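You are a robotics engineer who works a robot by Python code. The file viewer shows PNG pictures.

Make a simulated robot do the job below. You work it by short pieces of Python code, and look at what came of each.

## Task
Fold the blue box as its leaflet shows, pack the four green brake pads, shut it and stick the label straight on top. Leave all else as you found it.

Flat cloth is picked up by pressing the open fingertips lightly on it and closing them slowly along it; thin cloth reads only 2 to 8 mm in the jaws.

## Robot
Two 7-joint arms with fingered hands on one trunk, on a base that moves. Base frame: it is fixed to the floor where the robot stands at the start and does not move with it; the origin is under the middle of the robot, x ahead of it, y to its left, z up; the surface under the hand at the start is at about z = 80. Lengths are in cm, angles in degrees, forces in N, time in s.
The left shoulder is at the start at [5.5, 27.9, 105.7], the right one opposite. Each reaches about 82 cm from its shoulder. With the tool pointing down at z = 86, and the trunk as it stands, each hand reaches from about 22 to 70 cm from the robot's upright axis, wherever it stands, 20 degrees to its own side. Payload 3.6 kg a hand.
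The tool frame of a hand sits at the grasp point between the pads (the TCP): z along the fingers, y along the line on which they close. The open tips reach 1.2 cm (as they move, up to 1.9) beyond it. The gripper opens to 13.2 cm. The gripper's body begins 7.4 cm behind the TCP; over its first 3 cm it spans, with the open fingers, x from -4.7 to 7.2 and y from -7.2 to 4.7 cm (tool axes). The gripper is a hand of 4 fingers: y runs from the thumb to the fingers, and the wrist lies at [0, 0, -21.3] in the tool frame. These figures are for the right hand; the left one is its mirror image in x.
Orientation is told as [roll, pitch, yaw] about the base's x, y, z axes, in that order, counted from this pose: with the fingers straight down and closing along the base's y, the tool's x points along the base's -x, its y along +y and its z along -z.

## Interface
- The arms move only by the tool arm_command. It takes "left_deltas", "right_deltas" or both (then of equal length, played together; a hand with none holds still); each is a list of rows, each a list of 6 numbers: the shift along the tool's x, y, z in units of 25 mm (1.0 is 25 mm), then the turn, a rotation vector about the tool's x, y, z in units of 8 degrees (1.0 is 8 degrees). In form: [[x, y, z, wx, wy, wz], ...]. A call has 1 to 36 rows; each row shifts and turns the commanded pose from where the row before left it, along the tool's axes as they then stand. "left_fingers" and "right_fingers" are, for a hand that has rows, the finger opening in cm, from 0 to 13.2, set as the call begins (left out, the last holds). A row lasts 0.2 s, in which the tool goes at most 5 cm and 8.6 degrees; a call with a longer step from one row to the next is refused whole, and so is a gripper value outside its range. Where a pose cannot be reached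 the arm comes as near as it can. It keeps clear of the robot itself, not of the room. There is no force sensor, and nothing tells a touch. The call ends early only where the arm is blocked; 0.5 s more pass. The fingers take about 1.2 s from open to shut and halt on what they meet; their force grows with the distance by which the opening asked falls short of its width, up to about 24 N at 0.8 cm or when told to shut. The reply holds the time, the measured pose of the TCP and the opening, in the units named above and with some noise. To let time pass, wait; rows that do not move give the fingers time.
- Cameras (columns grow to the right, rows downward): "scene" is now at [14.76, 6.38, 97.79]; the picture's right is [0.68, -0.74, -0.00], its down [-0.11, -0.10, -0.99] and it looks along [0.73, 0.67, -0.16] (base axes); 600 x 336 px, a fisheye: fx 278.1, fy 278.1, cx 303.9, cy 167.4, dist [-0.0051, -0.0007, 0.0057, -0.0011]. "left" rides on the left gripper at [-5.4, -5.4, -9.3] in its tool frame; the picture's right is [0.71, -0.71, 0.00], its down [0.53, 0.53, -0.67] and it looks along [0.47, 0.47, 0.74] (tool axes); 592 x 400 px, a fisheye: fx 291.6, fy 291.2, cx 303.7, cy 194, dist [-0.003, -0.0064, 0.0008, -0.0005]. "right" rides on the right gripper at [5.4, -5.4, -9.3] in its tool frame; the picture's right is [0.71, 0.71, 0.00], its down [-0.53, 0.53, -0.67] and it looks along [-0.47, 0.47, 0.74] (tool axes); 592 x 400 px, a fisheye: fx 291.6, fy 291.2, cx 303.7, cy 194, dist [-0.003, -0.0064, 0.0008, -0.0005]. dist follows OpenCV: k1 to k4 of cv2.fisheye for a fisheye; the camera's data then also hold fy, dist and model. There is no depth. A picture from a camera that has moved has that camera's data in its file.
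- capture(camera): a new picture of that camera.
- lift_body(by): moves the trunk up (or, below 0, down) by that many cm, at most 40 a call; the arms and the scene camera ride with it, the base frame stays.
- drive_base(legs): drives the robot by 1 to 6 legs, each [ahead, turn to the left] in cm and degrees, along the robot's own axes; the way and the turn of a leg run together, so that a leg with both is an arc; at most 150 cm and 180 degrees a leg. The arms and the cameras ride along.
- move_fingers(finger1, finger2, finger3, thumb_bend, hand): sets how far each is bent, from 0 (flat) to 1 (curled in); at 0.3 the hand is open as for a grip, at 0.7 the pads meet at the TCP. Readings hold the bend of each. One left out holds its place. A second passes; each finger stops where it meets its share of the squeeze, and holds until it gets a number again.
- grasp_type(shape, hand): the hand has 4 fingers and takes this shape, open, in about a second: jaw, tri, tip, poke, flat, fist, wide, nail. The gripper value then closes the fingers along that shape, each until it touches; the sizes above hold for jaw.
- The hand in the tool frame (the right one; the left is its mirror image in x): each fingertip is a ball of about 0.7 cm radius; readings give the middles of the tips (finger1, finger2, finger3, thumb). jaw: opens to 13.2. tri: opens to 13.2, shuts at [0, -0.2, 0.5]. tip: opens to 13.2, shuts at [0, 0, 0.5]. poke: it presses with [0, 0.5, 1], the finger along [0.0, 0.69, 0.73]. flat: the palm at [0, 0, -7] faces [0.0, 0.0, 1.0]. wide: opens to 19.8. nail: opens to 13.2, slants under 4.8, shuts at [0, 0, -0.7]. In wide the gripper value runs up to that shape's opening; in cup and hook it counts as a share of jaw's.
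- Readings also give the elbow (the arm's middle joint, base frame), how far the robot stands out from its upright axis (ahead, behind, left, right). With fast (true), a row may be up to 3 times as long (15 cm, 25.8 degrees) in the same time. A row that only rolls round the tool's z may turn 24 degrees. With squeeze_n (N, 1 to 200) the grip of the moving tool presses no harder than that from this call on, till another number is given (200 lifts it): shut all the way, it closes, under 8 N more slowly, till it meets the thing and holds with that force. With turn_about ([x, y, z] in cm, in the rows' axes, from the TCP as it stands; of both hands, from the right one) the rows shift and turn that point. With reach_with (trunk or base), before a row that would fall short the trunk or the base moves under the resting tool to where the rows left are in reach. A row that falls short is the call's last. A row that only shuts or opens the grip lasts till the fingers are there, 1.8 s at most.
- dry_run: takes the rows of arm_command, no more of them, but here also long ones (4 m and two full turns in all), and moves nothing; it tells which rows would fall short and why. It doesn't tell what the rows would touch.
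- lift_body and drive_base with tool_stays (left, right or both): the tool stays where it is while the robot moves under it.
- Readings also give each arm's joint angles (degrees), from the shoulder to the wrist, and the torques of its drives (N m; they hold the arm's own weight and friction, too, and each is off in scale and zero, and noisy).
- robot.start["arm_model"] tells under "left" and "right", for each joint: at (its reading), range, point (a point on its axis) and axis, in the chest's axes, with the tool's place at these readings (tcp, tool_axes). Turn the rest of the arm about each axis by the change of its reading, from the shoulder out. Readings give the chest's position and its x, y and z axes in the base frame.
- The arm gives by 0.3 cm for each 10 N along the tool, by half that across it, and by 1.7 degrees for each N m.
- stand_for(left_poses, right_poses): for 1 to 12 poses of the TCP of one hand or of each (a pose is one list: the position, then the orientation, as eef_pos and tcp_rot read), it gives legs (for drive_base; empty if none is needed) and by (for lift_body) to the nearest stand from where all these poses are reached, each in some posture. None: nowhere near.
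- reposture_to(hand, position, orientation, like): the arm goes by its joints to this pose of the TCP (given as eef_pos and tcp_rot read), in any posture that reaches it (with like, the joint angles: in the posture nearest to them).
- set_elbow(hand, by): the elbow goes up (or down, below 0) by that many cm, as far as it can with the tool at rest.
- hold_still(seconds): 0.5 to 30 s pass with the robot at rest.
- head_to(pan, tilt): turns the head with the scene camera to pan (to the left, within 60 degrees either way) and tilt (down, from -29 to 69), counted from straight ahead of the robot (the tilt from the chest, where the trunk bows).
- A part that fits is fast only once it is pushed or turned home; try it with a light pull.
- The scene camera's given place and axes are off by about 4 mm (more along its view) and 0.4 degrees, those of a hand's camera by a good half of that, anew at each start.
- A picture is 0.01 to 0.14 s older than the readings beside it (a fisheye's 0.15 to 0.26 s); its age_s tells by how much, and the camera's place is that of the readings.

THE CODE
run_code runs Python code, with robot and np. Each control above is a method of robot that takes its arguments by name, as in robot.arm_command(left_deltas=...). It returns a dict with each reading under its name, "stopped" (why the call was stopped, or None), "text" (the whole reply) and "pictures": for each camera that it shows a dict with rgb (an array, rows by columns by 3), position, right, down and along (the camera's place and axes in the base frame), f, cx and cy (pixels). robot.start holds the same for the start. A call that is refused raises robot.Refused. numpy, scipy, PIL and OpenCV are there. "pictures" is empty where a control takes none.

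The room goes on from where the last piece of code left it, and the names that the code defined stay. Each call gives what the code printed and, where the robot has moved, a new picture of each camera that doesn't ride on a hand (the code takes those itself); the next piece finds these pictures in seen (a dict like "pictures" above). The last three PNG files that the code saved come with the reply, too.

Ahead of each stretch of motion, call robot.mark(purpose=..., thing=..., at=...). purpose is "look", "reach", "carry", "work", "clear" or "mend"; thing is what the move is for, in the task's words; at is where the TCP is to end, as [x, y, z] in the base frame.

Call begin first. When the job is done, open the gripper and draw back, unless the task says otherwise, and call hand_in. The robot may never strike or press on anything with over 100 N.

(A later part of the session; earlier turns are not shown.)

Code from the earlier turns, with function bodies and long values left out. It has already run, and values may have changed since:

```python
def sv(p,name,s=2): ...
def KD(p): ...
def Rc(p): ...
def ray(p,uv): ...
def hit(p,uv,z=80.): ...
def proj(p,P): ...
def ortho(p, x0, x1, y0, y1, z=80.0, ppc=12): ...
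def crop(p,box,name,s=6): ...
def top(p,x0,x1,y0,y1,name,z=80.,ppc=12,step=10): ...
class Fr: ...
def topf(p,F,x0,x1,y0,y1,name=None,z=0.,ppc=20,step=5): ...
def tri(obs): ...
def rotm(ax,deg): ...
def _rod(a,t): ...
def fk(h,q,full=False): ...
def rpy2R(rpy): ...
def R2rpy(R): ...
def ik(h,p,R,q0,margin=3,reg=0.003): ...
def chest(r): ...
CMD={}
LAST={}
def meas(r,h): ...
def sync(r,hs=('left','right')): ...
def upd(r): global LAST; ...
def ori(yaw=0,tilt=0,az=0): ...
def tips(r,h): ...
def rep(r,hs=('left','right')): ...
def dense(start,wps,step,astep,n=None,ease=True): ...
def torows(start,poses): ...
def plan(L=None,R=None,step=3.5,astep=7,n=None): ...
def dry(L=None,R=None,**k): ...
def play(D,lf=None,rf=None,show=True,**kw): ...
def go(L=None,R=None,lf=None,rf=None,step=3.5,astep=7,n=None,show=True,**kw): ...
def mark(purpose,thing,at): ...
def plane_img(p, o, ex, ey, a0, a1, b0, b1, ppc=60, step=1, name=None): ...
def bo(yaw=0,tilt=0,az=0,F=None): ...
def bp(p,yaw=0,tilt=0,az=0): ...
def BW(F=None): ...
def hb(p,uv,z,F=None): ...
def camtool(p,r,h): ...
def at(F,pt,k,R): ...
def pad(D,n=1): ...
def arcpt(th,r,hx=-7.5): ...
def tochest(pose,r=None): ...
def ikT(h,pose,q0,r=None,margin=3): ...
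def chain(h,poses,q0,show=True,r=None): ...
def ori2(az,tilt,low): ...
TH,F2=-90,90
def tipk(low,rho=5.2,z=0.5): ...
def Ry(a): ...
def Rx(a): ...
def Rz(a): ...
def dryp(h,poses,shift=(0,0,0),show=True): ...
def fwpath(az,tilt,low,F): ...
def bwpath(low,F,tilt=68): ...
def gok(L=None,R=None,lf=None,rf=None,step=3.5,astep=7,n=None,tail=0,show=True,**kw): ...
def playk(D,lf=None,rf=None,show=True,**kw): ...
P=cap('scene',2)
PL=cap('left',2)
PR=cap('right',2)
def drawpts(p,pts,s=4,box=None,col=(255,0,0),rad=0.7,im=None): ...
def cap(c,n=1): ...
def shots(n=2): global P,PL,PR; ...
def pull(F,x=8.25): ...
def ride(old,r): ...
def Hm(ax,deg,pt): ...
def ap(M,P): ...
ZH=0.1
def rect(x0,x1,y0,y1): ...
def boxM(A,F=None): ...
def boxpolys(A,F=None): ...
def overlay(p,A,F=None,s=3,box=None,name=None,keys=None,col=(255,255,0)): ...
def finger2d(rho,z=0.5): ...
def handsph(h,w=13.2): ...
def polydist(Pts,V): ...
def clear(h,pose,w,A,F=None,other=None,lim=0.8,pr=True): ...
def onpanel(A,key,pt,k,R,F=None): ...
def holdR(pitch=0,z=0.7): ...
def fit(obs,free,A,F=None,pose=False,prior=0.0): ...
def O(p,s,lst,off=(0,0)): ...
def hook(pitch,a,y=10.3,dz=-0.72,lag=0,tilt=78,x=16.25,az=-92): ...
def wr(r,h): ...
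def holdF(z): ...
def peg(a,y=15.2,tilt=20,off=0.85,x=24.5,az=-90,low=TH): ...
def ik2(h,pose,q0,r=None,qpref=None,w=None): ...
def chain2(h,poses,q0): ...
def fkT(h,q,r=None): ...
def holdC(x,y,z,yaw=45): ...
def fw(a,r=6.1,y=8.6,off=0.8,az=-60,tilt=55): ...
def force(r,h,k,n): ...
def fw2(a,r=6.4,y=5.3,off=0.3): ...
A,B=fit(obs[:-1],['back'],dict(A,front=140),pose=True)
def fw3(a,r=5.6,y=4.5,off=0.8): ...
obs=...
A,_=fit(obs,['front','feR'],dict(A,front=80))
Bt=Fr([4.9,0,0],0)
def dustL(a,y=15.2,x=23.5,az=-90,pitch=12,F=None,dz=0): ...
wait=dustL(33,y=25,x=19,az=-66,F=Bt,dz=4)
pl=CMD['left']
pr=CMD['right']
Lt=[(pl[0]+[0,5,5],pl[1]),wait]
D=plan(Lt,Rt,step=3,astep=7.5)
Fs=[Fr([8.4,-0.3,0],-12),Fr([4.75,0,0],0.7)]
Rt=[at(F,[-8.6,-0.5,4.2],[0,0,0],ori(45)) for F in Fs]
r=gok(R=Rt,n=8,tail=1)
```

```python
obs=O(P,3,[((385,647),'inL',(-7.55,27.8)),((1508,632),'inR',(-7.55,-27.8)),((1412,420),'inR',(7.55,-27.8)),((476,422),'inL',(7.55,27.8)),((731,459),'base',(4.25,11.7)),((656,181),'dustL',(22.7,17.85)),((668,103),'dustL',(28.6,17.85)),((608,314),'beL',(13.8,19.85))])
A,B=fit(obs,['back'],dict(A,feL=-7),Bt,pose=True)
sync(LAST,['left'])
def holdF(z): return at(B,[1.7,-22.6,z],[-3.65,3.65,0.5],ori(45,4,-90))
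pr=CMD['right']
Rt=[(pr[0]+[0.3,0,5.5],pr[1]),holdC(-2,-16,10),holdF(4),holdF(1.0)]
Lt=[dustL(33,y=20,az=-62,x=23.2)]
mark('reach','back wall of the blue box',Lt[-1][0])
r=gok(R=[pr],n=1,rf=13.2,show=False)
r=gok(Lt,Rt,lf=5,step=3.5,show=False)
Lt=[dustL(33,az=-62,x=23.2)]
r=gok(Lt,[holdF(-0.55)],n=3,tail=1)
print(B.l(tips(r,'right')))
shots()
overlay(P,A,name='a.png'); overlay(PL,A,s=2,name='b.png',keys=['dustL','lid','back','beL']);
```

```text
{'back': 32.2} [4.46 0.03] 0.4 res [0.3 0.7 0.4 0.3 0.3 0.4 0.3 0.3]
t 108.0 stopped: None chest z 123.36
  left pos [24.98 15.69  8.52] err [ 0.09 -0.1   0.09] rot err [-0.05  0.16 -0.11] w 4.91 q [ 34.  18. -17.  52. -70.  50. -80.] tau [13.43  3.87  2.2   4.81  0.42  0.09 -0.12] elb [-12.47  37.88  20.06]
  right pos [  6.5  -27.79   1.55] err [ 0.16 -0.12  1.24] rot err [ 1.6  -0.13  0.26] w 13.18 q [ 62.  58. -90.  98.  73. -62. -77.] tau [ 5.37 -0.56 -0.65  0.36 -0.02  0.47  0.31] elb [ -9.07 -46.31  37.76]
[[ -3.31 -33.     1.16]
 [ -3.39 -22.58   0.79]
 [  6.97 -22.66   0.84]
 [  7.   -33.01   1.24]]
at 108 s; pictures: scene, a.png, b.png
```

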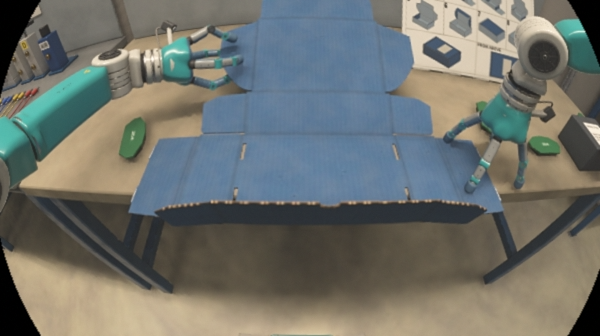

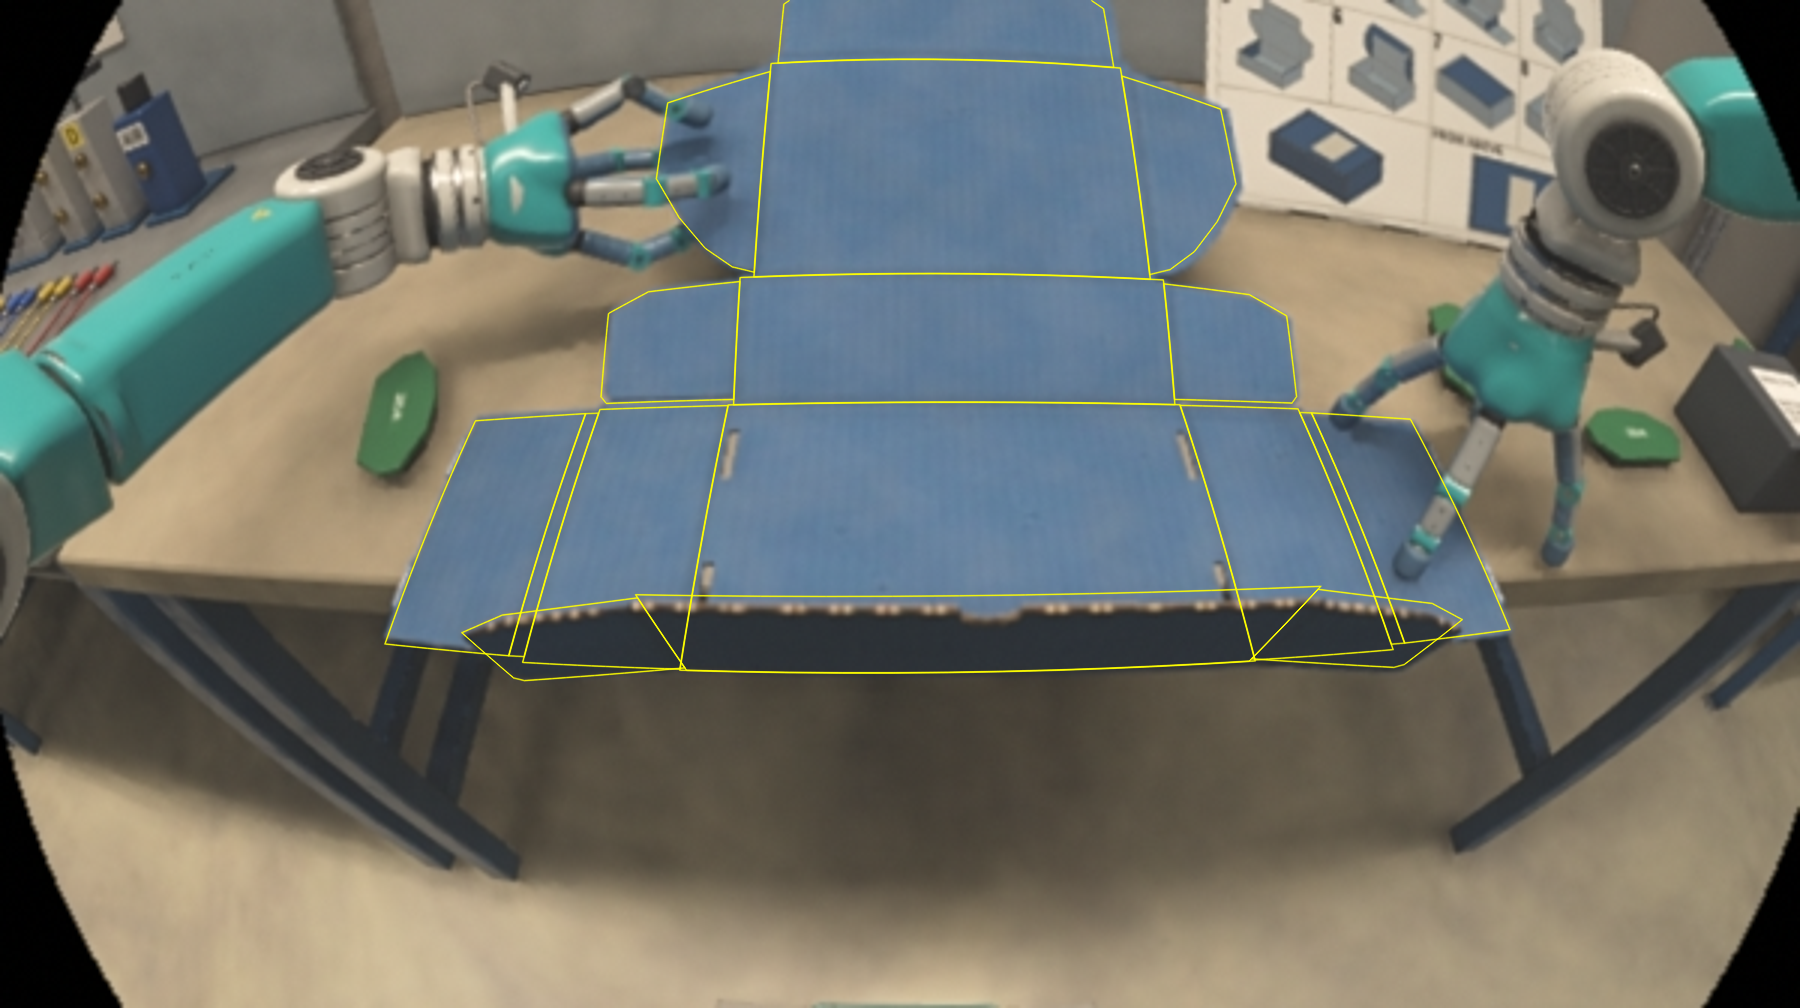

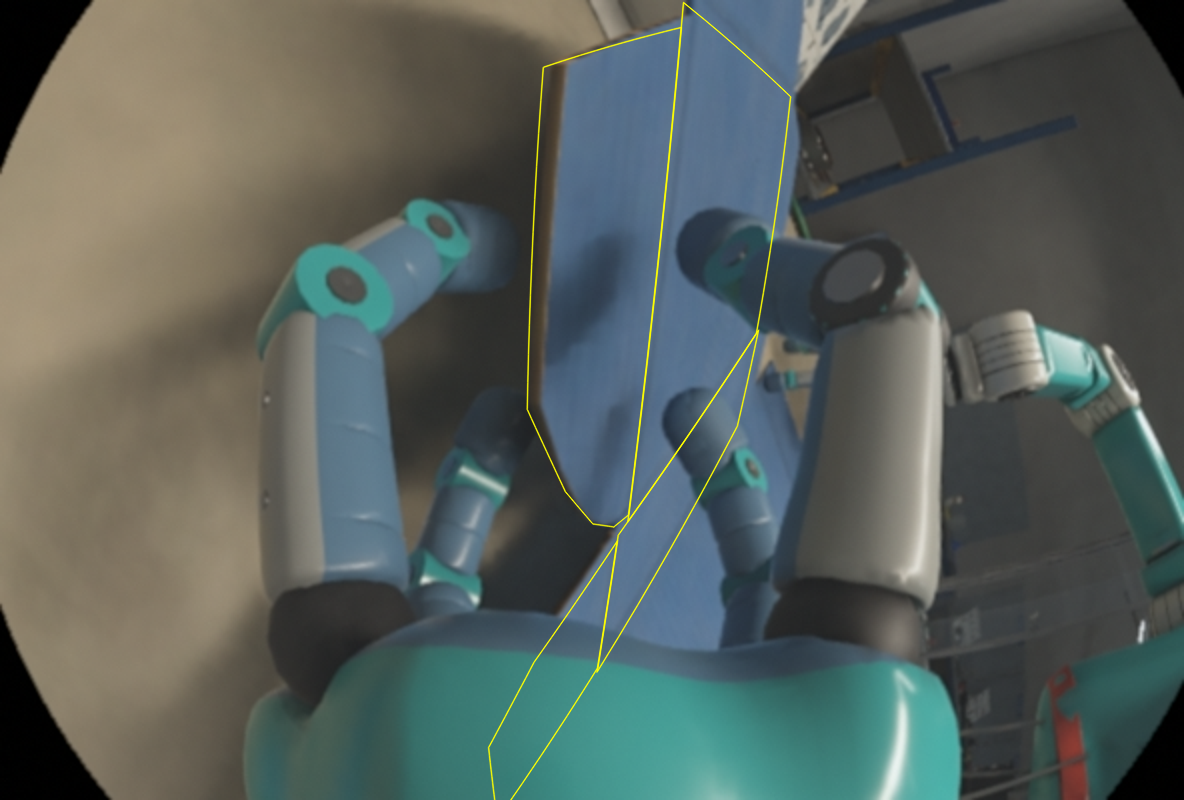

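```python
A['front']=77
Lt=[dustL(a,az=z,x=22.7,y=14.5,pitch=14) for a,z in ((38,-64),(50,-68),(70,-78),(90,-88),(105,-90),(120,-90),(132,-90),(143,-90))]
clear('left',dustL(154,x=22.4,y=14.5,pitch=16),3,dict(A,back=151))
mark('work','back wall of the blue box',Lt[-1][0])
r=gok(Lt,lf=3,step=2.2,astep=7.5,tail=1)
shots()
A['back']=136; A['lid']=5
overlay(P,A,name='a.png'); overlay(PR,A,s=2,name='b.png');
```

```text
dustL/f1dist:-0.3 dustL/f2dist:-0.1 feL/thprox:0.2 feL/thmid:0.3 dustL/f1mid:0.6 feL/thdist:0.7
Traceback (most recent call last):
  File "code56", line 6, in <module>
    r=gok(Lt,lf=3,step=2.2,astep=7.5,tail=1)
  File "code24", line 5, in gok
    return playk(D,lf,rf,show,**kw)
  File "code24", line 9, in playk
    if not t.startswith('every row is in reach'): raise RuntimeError(t[:700])
                                                  ^^^^^^^^^^^^^^^^^^^^^^^^^^^
RuntimeError: left hand would fall short: row 17 (row 17: joint 7 at its end (1 is at the shoulder); short by 1.2 cm and 5.0 degrees; another posture of the arm reaches the last pose; with reach_with the robot looks for a place from which the rows are in reach)
left fingertips at the last pose, as now bent (base frame): [[49.4, 42.3, 91.9], [53.0, 42.0, 89.3], [50.6, 43.5, 86.0], [47.1, 43.8, 88.5]]
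at 108 s; pictures: scene
```

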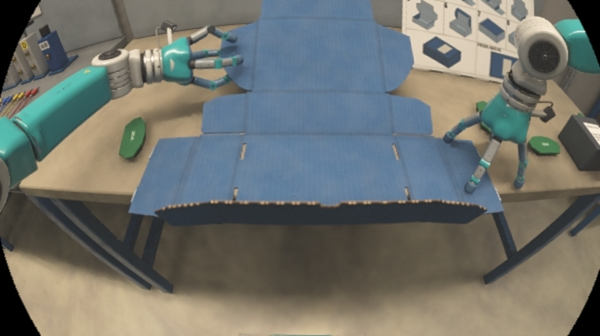

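```python
def dustL(a,y=14.5,x=22.7,az=-90,pitch=14,F=None,dz=0,lag=0):
    F=F or B
    R=Rz(az+90)@Rx(pitch)@Ry(-(a-45-lag))@ori2(-90,90,F2)
    return at(F,np.array([8.1,0,ZH])+Ry(-a)@[x-8.1,y,dz],[0,0,0.5],R)
seq=((38,-64,0),(50,-68,2),(70,-76,7),(90,-82,13),(105,-84,17),(120,-84,20),(132,-84,22),(143,-84,23),(153,-84,24))
Lt=[dustL(a,az=z,lag=l,x=22.7 if a<140 else 22.3) for a,z,l in seq]
for (a,z,l),ps in list(zip(seq,Lt))[-3:]: clear('left',ps,4,dict(A,back=a-1,lid=0))
if dryp('left',dense(CMD['left'],Lt,1,1,22)):
    mark('work','back wall of the blue box',Lt[-2][0])
    r=gok(Lt[:-1],lf=4,step=2.2,astep=7.5,tail=1)
    shots()
    A['back']=138; A['lid']=5
    overlay(P,A,name='a.png'); overlay(PR,A,s=2,name='b.png');
```

```text
dustL/f2dist:0.1 dustL/f2mid:0.6 dustL/thdist:0.6 dustL/thprox:0.7
   dustL/f2dist:0.0 dustL/thdist:0.5 dustL/thprox:0.5 dustL/f2mid:0.7 dustL/thmid:0.8
   dustL/f2dist:-0.0 dustL/thprox:0.3 feL/thmid:0.3 feL/thprox:0.4 dustL/thdist:0.5 feL/thdist:0.5 dustL/f2mid:0.6 dustL/thmid:0.6
every row is in reach
t 111.5 stopped: None chest z 123.52
  left pos [ 1.26 14.97  8.91] err [ 0.19 -0.02  0.14] rot err [-0.19 -0.12  0.19] w 4.03 q [   4.   27.  -18.   98.  -80.   64. -156.] tau [ 6.43  4.89  1.97  4.32  0.3   0.17 -0.03] elb [-28.66  44.55  15.79]
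  right pos [  6.38 -27.58   1.52] err [0.04 0.09 1.21] rot err [1.6  0.02 0.55] w 13.17 q [ 62.  57. -90.  98.  73. -62. -78.] tau [ 4.76  1.98 -1.19 -0.35 -0.24 -0.02  0.45] elb [ -9.21 -45.98  37.7 ]
at 112 s; pictures: scene, a.png, b.png
```

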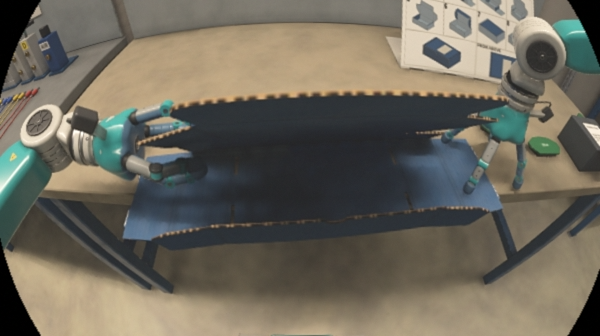

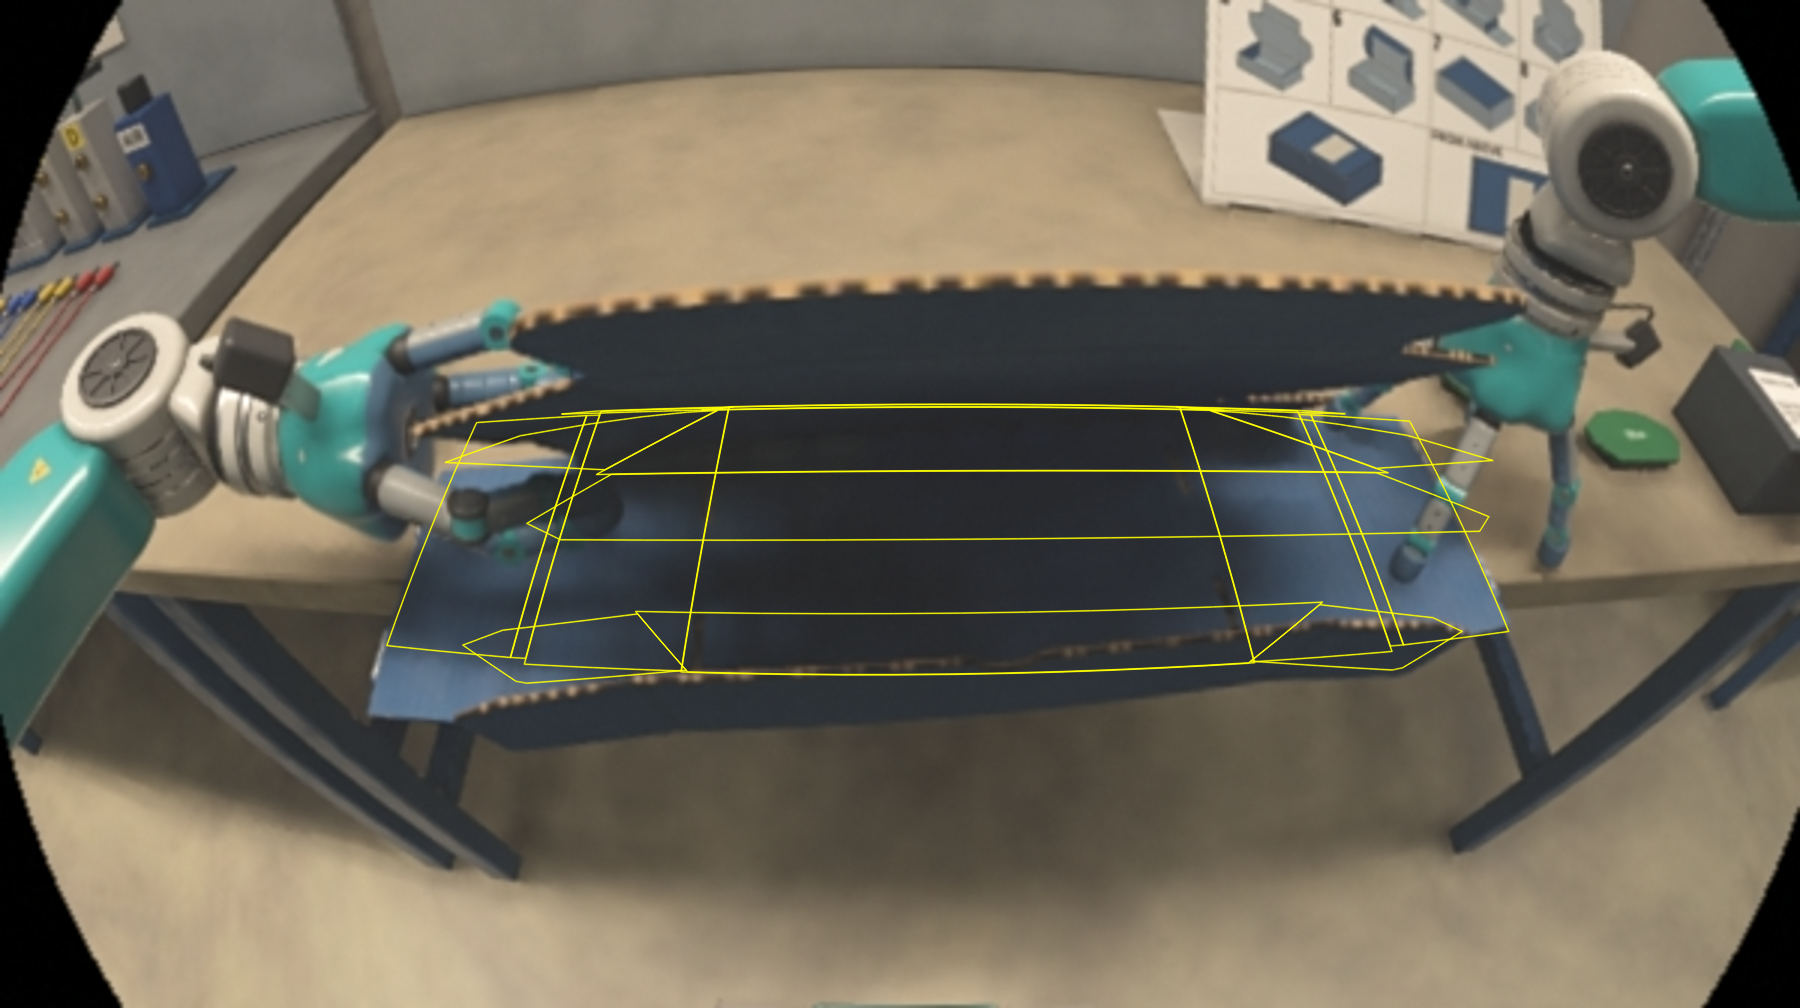

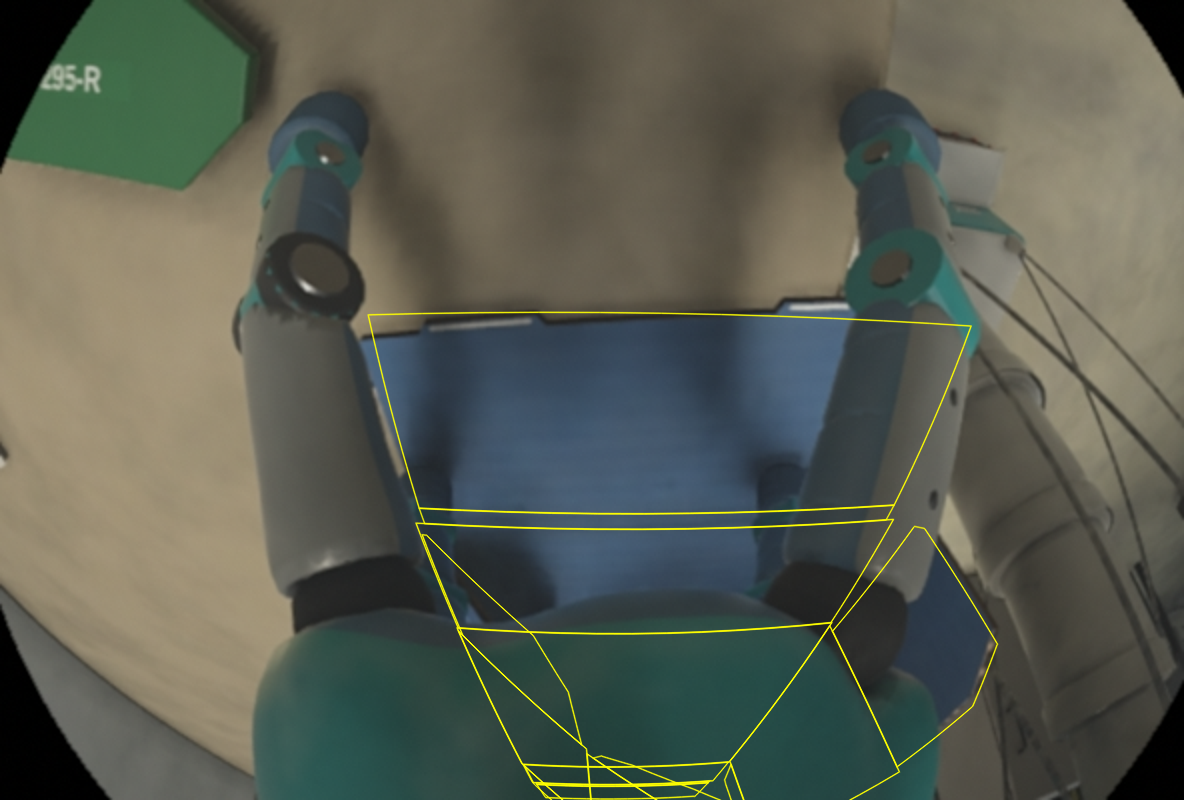

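```python
obs=O(P,3,[((368,713),'inL',(-7.55,27.8)),((1508,629),'inR',(-7.55,-27.8)),((1410,419),'inR',(7.55,-27.8)),((410,436),'dustL',(28.6,17.85)),((1495,358),'dustR',(28.6,-17.85)),((1403,347),'lid',(31.0,-11.1)),((582,377),'lid',(31.0,11.1)),((1250,401),'back',(15.6,-12.1))])+O(PR,2,[((362,337),'inR',(7.55,-27.8))])
A,B=fit(obs,['back','lid','dustL'],dict(A,back=122),pose=True,prior=0.03)
overlay(P,A,name='a.png'); overlay(PL,A,s=2,name='b.png');
print(B.l(CMD['left'][0]))
```

```text
{'back': 130.2, 'lid': 0.6, 'dustL': 6.9} [2.74 0.15] 4.5 res [1.5 1.5 3.8 2.7 3.  1.3 4.3 9.6 2.4]
[-0.5  14.93  8.77]
at 112 s; pictures: a.png, b.png
```

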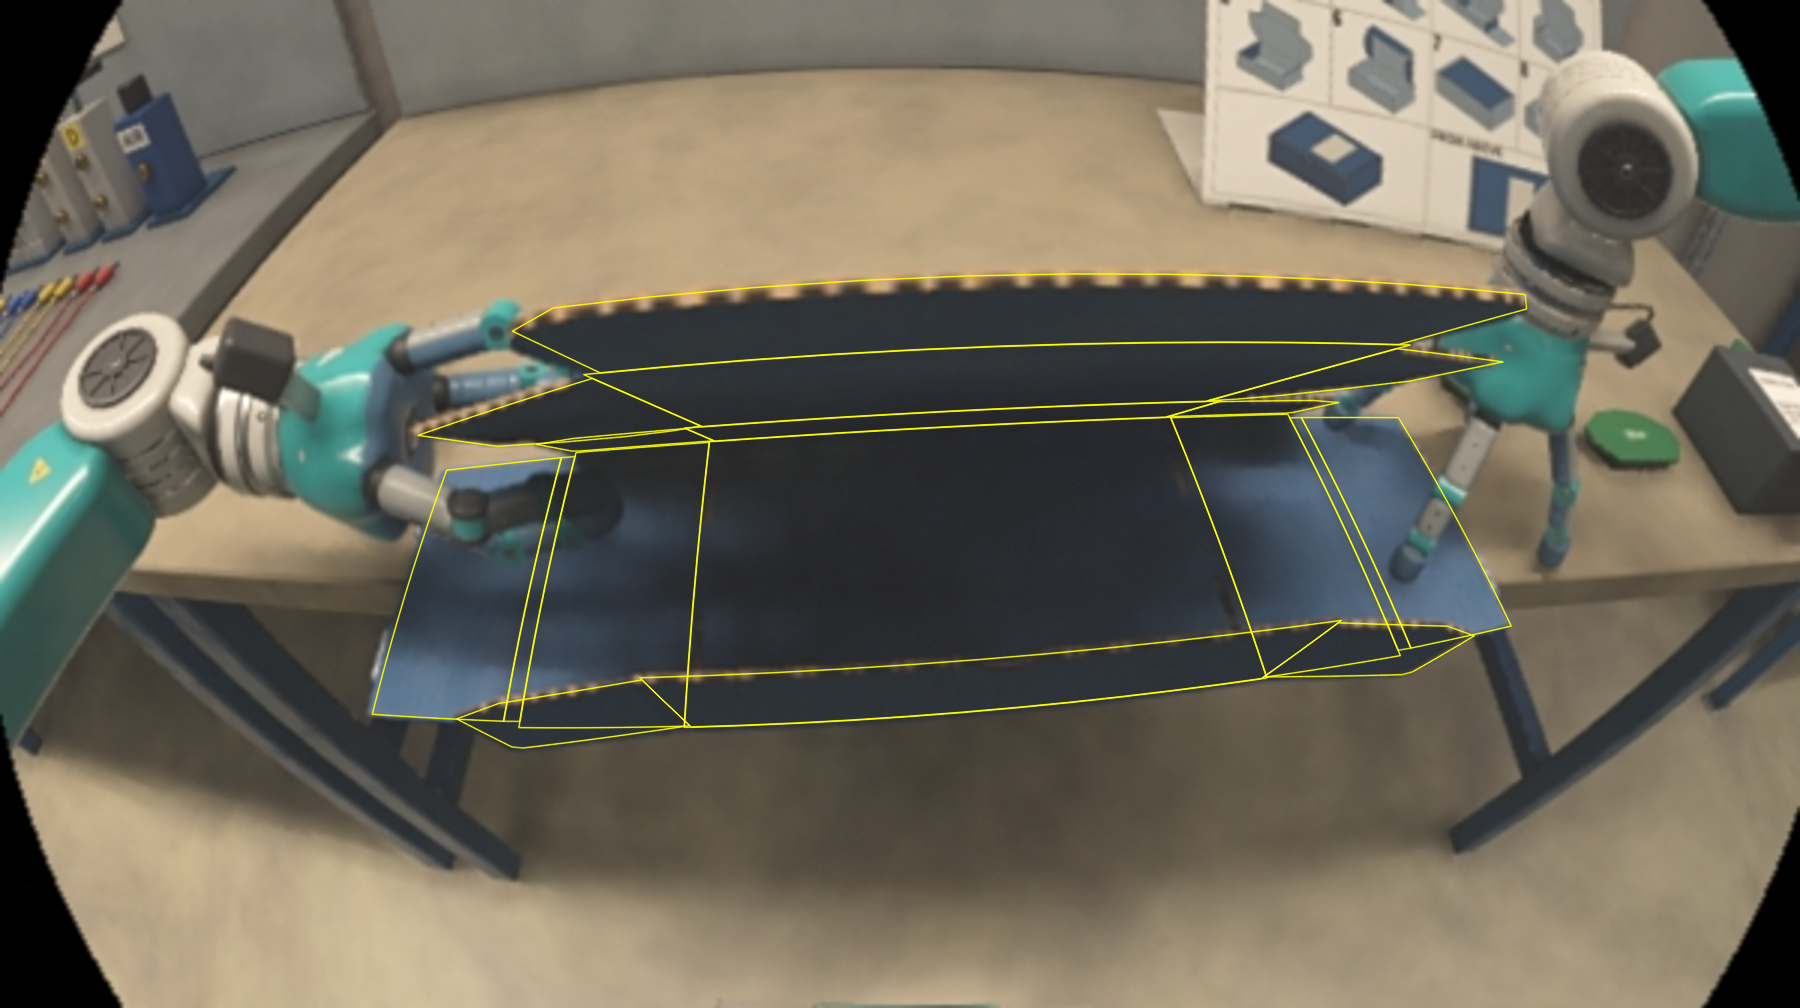

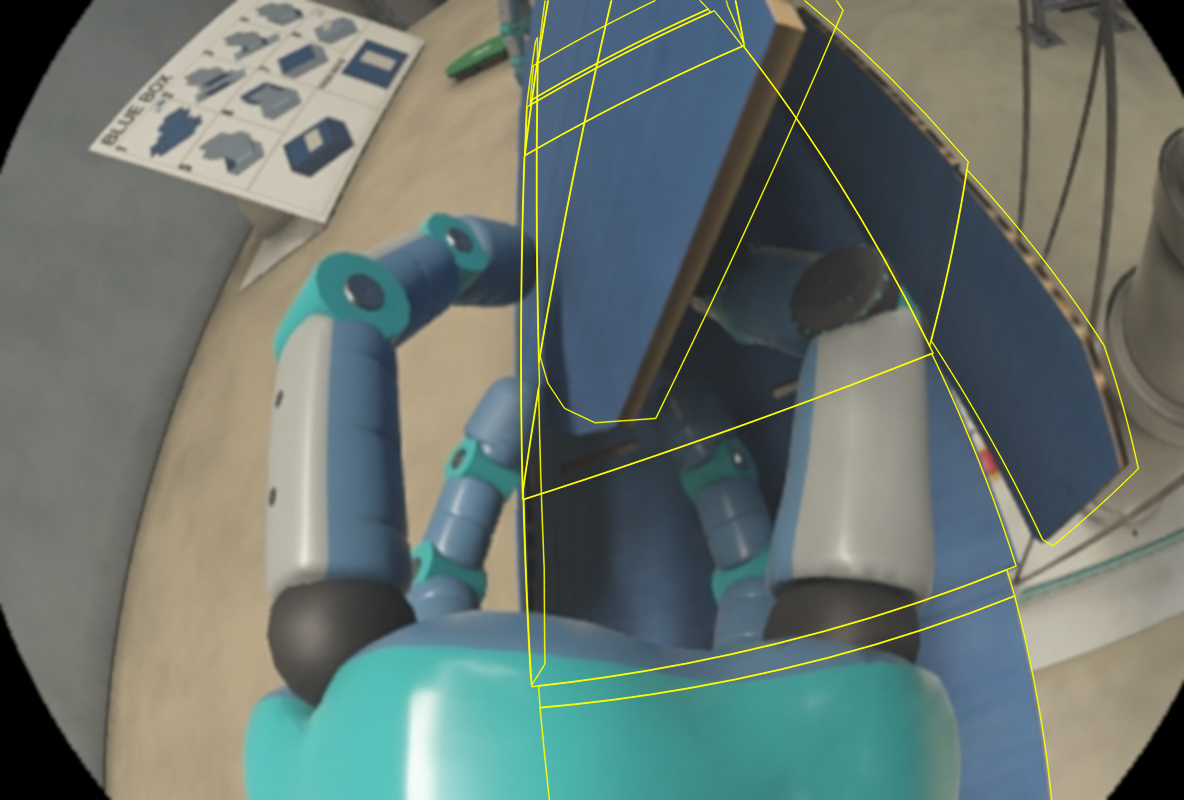

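```python
pr=CMD['right']; Rh=(pr[0]+[0,0,-0.5],pr[1])
Lt=[dustL(a,az=-88,lag=l,x=x,y=y,pitch=15) for a,l,x,y in ((136,16,21.0,14.0),(141,20,21.7,13.5),(146,23,22.1,13.3),(151,26,22.2,13.3),(155,29,22.2,13.3))]
clear('left',Lt[-1],4.5,dict(A,back=152,lid=3))
mark('work','back wall of the blue box',Lt[-1][0])
r=playk(pad({'left':[CMD['left']]+Lt,'right':[Rh]*6},1),lf=4.5)
shots()
A.update(back=147,lid=6)
overlay(P,A,name='a.png'); overlay(PL,A,s=2,name='b.png'); overlay(PR,A,s=2,name='c.png');
```

```text
dustL/thprox:-0.9 dustL/thmid:-0.5 dustL/f2dist:-0.1 feL/thmid:-0.1 feL/thdist:0.0 dustL/thdist:0.2 feL/thprox:0.2 dustL/f2mid:0.5
t 113.4 stopped: None chest z 123.58
  left pos [-2.56 13.85  7.11] err [0.46 0.33 0.92] rot err [-1.03 -2.75  0.78] w 4.63 q [  -3.   26.  -20.  102.  -82.   61. -166.] tau [-2.77  5.1  -2.43 -0.7  -1.45  2.33  0.73] elb [-32.46  43.95  15.39]
  right pos [  6.39 -27.53   1.39] err [0.06 0.15 1.58] rot err [ 2.3  -0.11  1.05] w 13.17 q [ 61.  57. -90.  98.  73. -61. -79.] tau [ 2.66  1.2  -2.86 -1.04 -0.24  0.02  0.61] elb [ -9.07 -45.82  37.93]
at 114 s; pictures: scene, a.png, b.png, c.png
```

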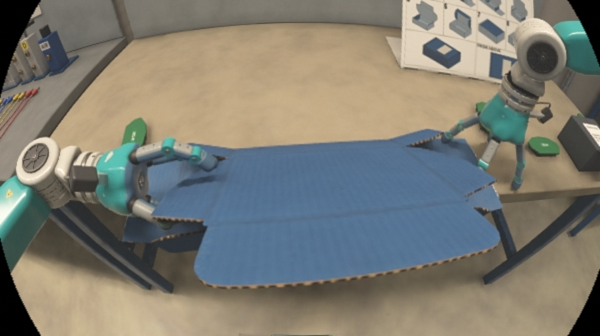

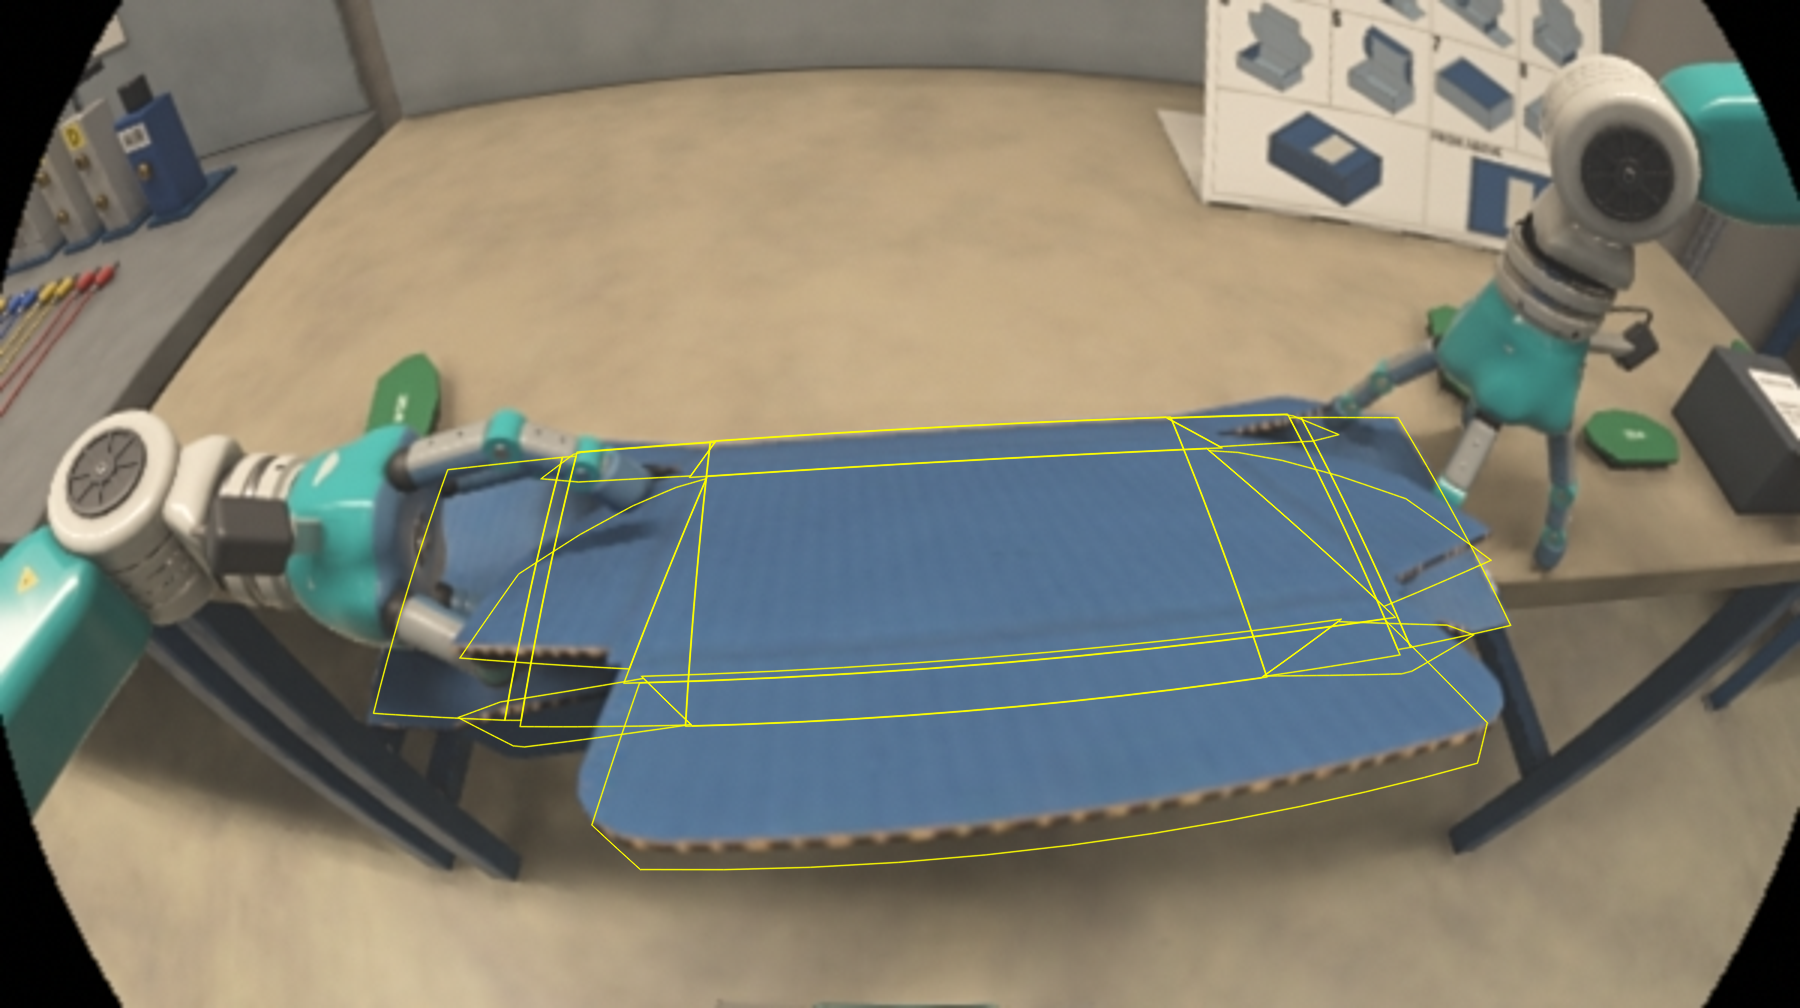

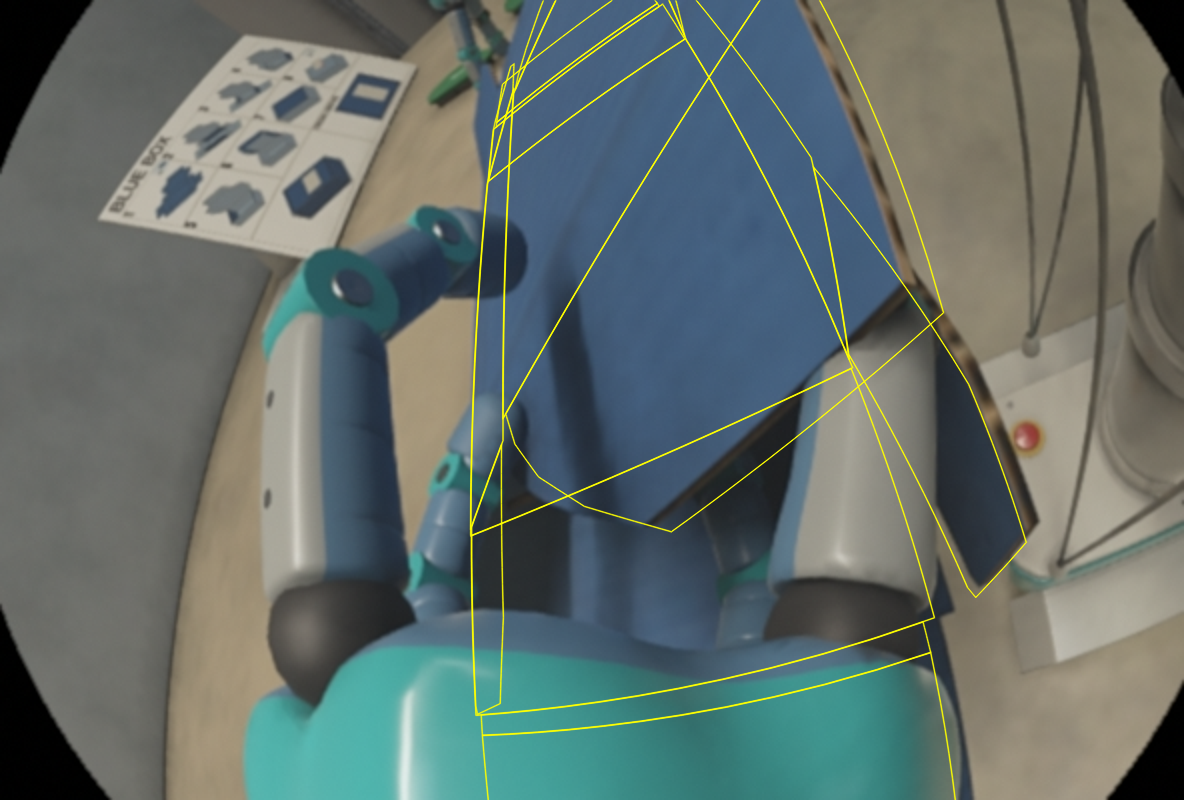

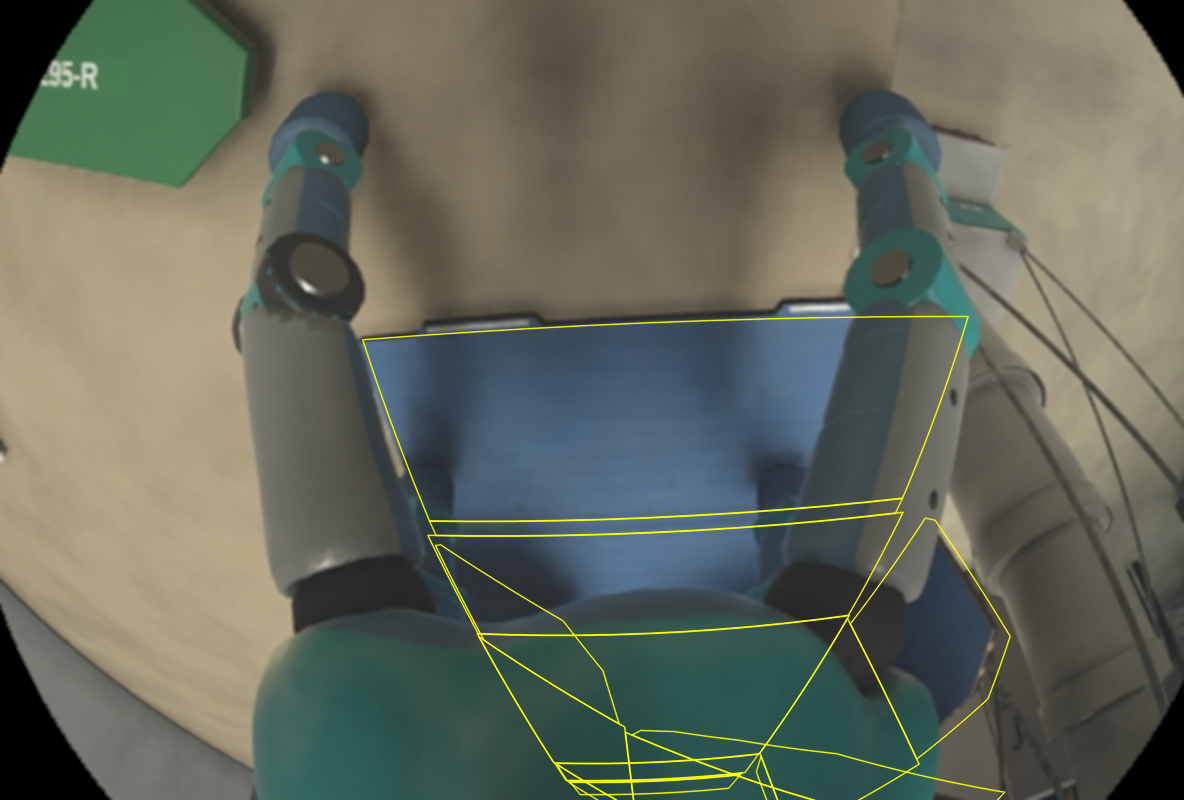

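```python
import inspect,time
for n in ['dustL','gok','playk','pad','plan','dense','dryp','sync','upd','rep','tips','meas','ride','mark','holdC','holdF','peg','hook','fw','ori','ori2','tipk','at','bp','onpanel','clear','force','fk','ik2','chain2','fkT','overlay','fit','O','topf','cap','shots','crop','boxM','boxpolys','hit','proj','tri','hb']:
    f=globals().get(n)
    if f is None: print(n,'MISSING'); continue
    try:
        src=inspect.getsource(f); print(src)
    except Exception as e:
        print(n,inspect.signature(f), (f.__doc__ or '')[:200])
print(A,B.o,B.a)
print(rep(LAST))
```

```text
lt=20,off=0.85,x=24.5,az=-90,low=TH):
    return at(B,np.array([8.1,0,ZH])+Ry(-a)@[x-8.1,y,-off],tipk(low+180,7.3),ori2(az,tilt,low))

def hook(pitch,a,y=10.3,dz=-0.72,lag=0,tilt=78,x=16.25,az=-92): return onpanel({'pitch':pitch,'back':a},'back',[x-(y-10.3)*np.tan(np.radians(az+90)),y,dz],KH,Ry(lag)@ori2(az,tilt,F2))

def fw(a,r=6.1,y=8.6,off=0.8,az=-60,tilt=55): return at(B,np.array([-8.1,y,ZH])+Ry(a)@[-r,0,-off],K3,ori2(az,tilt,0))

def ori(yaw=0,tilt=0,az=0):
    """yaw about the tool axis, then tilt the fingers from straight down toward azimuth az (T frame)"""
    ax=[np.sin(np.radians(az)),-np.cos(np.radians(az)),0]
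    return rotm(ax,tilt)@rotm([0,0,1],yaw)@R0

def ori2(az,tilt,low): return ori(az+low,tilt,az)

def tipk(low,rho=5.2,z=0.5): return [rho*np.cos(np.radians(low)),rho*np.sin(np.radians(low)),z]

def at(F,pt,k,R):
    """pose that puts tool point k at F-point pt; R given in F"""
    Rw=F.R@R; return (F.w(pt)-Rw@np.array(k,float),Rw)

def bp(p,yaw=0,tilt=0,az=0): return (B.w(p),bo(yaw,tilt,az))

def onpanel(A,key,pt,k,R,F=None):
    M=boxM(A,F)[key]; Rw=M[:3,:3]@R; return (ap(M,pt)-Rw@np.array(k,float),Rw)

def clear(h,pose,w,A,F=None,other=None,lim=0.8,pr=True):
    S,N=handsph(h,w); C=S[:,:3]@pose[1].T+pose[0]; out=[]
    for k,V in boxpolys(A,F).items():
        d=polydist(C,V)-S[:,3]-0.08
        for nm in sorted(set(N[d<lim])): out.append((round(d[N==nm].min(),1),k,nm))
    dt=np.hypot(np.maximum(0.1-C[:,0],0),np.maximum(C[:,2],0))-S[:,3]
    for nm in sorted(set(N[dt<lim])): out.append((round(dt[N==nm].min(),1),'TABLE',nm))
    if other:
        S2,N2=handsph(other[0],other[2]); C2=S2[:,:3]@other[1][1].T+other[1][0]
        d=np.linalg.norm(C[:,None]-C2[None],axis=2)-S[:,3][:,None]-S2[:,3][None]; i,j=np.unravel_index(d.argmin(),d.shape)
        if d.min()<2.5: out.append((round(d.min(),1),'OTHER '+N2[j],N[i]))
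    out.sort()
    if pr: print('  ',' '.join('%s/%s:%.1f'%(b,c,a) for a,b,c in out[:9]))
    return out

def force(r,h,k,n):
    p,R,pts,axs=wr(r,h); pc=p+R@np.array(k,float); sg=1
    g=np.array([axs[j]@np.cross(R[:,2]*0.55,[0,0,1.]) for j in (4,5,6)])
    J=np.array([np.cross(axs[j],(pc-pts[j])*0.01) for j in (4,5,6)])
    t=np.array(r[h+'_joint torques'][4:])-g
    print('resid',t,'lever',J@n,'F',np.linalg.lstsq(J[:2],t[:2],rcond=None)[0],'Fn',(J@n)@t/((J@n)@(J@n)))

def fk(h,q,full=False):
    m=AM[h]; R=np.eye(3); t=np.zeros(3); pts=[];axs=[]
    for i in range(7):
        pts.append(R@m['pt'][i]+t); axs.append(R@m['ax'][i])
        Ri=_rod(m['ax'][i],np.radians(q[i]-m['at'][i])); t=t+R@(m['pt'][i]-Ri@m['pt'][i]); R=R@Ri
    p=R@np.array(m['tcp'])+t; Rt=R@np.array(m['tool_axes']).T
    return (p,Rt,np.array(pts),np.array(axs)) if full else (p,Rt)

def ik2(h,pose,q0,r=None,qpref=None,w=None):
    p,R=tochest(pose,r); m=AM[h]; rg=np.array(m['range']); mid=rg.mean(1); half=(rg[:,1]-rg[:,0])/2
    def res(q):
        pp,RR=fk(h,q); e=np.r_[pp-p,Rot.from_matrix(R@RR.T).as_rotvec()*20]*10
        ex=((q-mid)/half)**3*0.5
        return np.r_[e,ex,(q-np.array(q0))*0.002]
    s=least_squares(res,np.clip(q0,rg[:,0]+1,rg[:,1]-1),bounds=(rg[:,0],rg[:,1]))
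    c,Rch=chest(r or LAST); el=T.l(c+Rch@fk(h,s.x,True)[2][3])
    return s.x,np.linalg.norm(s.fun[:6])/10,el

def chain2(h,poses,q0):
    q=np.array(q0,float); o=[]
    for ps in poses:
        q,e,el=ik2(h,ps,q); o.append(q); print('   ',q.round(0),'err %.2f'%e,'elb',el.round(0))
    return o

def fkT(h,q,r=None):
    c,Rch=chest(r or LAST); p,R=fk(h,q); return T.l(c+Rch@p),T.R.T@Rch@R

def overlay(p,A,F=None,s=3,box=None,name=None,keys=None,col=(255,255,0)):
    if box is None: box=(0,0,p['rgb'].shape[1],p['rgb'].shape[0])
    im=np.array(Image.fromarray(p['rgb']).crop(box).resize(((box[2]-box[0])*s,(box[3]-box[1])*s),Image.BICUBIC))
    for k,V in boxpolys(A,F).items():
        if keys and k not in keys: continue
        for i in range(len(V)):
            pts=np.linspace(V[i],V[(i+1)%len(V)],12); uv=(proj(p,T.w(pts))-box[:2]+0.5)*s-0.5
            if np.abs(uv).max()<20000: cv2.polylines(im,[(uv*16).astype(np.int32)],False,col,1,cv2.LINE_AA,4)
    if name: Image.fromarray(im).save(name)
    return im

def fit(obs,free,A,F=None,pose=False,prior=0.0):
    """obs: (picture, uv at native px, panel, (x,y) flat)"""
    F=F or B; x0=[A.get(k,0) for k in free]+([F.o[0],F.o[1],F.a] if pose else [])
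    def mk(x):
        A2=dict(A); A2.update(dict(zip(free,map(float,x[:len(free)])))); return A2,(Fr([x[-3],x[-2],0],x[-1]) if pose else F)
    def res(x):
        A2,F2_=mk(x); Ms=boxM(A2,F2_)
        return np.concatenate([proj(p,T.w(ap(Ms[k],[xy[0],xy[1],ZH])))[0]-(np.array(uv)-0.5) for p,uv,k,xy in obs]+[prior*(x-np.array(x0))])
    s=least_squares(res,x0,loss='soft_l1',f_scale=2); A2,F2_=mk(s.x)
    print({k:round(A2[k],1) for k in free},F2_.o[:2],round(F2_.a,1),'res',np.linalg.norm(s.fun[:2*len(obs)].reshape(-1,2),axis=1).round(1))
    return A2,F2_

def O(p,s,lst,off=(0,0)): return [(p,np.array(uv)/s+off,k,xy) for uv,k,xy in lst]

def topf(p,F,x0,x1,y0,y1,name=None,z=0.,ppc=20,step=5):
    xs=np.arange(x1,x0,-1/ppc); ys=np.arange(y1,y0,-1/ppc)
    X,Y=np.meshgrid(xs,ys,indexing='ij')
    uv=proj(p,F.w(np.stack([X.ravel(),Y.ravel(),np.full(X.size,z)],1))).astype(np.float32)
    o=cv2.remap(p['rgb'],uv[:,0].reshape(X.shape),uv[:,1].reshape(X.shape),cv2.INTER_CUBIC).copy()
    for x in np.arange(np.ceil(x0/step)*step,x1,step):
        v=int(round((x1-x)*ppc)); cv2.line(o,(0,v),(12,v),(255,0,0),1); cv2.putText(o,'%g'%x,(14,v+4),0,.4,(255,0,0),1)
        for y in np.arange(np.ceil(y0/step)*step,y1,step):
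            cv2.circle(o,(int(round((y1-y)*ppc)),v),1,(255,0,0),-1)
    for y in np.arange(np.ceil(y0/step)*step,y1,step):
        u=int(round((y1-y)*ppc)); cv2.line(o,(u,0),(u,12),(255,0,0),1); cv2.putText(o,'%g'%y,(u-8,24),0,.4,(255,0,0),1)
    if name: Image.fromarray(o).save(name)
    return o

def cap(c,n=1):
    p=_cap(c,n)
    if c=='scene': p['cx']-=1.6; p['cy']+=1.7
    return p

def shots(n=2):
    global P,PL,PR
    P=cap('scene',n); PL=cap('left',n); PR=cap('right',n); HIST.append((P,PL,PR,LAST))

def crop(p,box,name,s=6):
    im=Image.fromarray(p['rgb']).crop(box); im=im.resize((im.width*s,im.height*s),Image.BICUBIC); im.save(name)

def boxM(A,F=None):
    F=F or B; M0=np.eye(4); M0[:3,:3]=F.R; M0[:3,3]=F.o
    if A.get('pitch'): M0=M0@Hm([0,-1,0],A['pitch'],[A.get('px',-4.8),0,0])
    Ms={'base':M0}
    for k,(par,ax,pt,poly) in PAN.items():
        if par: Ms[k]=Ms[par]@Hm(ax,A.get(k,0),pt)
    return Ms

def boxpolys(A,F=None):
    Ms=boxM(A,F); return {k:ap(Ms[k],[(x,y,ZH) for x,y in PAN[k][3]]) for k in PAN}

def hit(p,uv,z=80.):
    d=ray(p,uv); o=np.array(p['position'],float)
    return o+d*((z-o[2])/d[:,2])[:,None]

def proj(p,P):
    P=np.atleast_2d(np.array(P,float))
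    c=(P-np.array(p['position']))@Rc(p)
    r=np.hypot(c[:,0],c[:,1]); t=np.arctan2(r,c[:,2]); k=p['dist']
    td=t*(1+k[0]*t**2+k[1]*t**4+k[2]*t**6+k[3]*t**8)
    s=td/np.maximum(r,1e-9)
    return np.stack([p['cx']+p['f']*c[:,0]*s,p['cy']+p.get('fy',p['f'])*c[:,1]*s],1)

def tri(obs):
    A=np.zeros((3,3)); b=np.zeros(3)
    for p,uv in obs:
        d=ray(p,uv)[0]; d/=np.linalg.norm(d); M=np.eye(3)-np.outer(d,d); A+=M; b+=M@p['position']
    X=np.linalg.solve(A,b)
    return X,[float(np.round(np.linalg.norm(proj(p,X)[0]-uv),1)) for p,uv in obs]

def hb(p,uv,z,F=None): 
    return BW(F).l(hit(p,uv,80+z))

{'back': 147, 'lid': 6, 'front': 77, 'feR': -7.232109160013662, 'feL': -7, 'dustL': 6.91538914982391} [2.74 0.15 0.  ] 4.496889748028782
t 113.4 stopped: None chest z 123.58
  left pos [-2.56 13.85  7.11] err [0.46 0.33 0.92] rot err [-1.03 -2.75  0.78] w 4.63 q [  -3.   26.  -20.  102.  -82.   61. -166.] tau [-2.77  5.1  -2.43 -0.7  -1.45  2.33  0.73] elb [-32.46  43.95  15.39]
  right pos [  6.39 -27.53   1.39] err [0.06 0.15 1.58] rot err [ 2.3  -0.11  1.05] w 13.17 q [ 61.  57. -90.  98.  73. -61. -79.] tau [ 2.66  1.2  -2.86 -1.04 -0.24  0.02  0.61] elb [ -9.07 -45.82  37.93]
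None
at 114 s; pictures: none, as the robot has not moved
```

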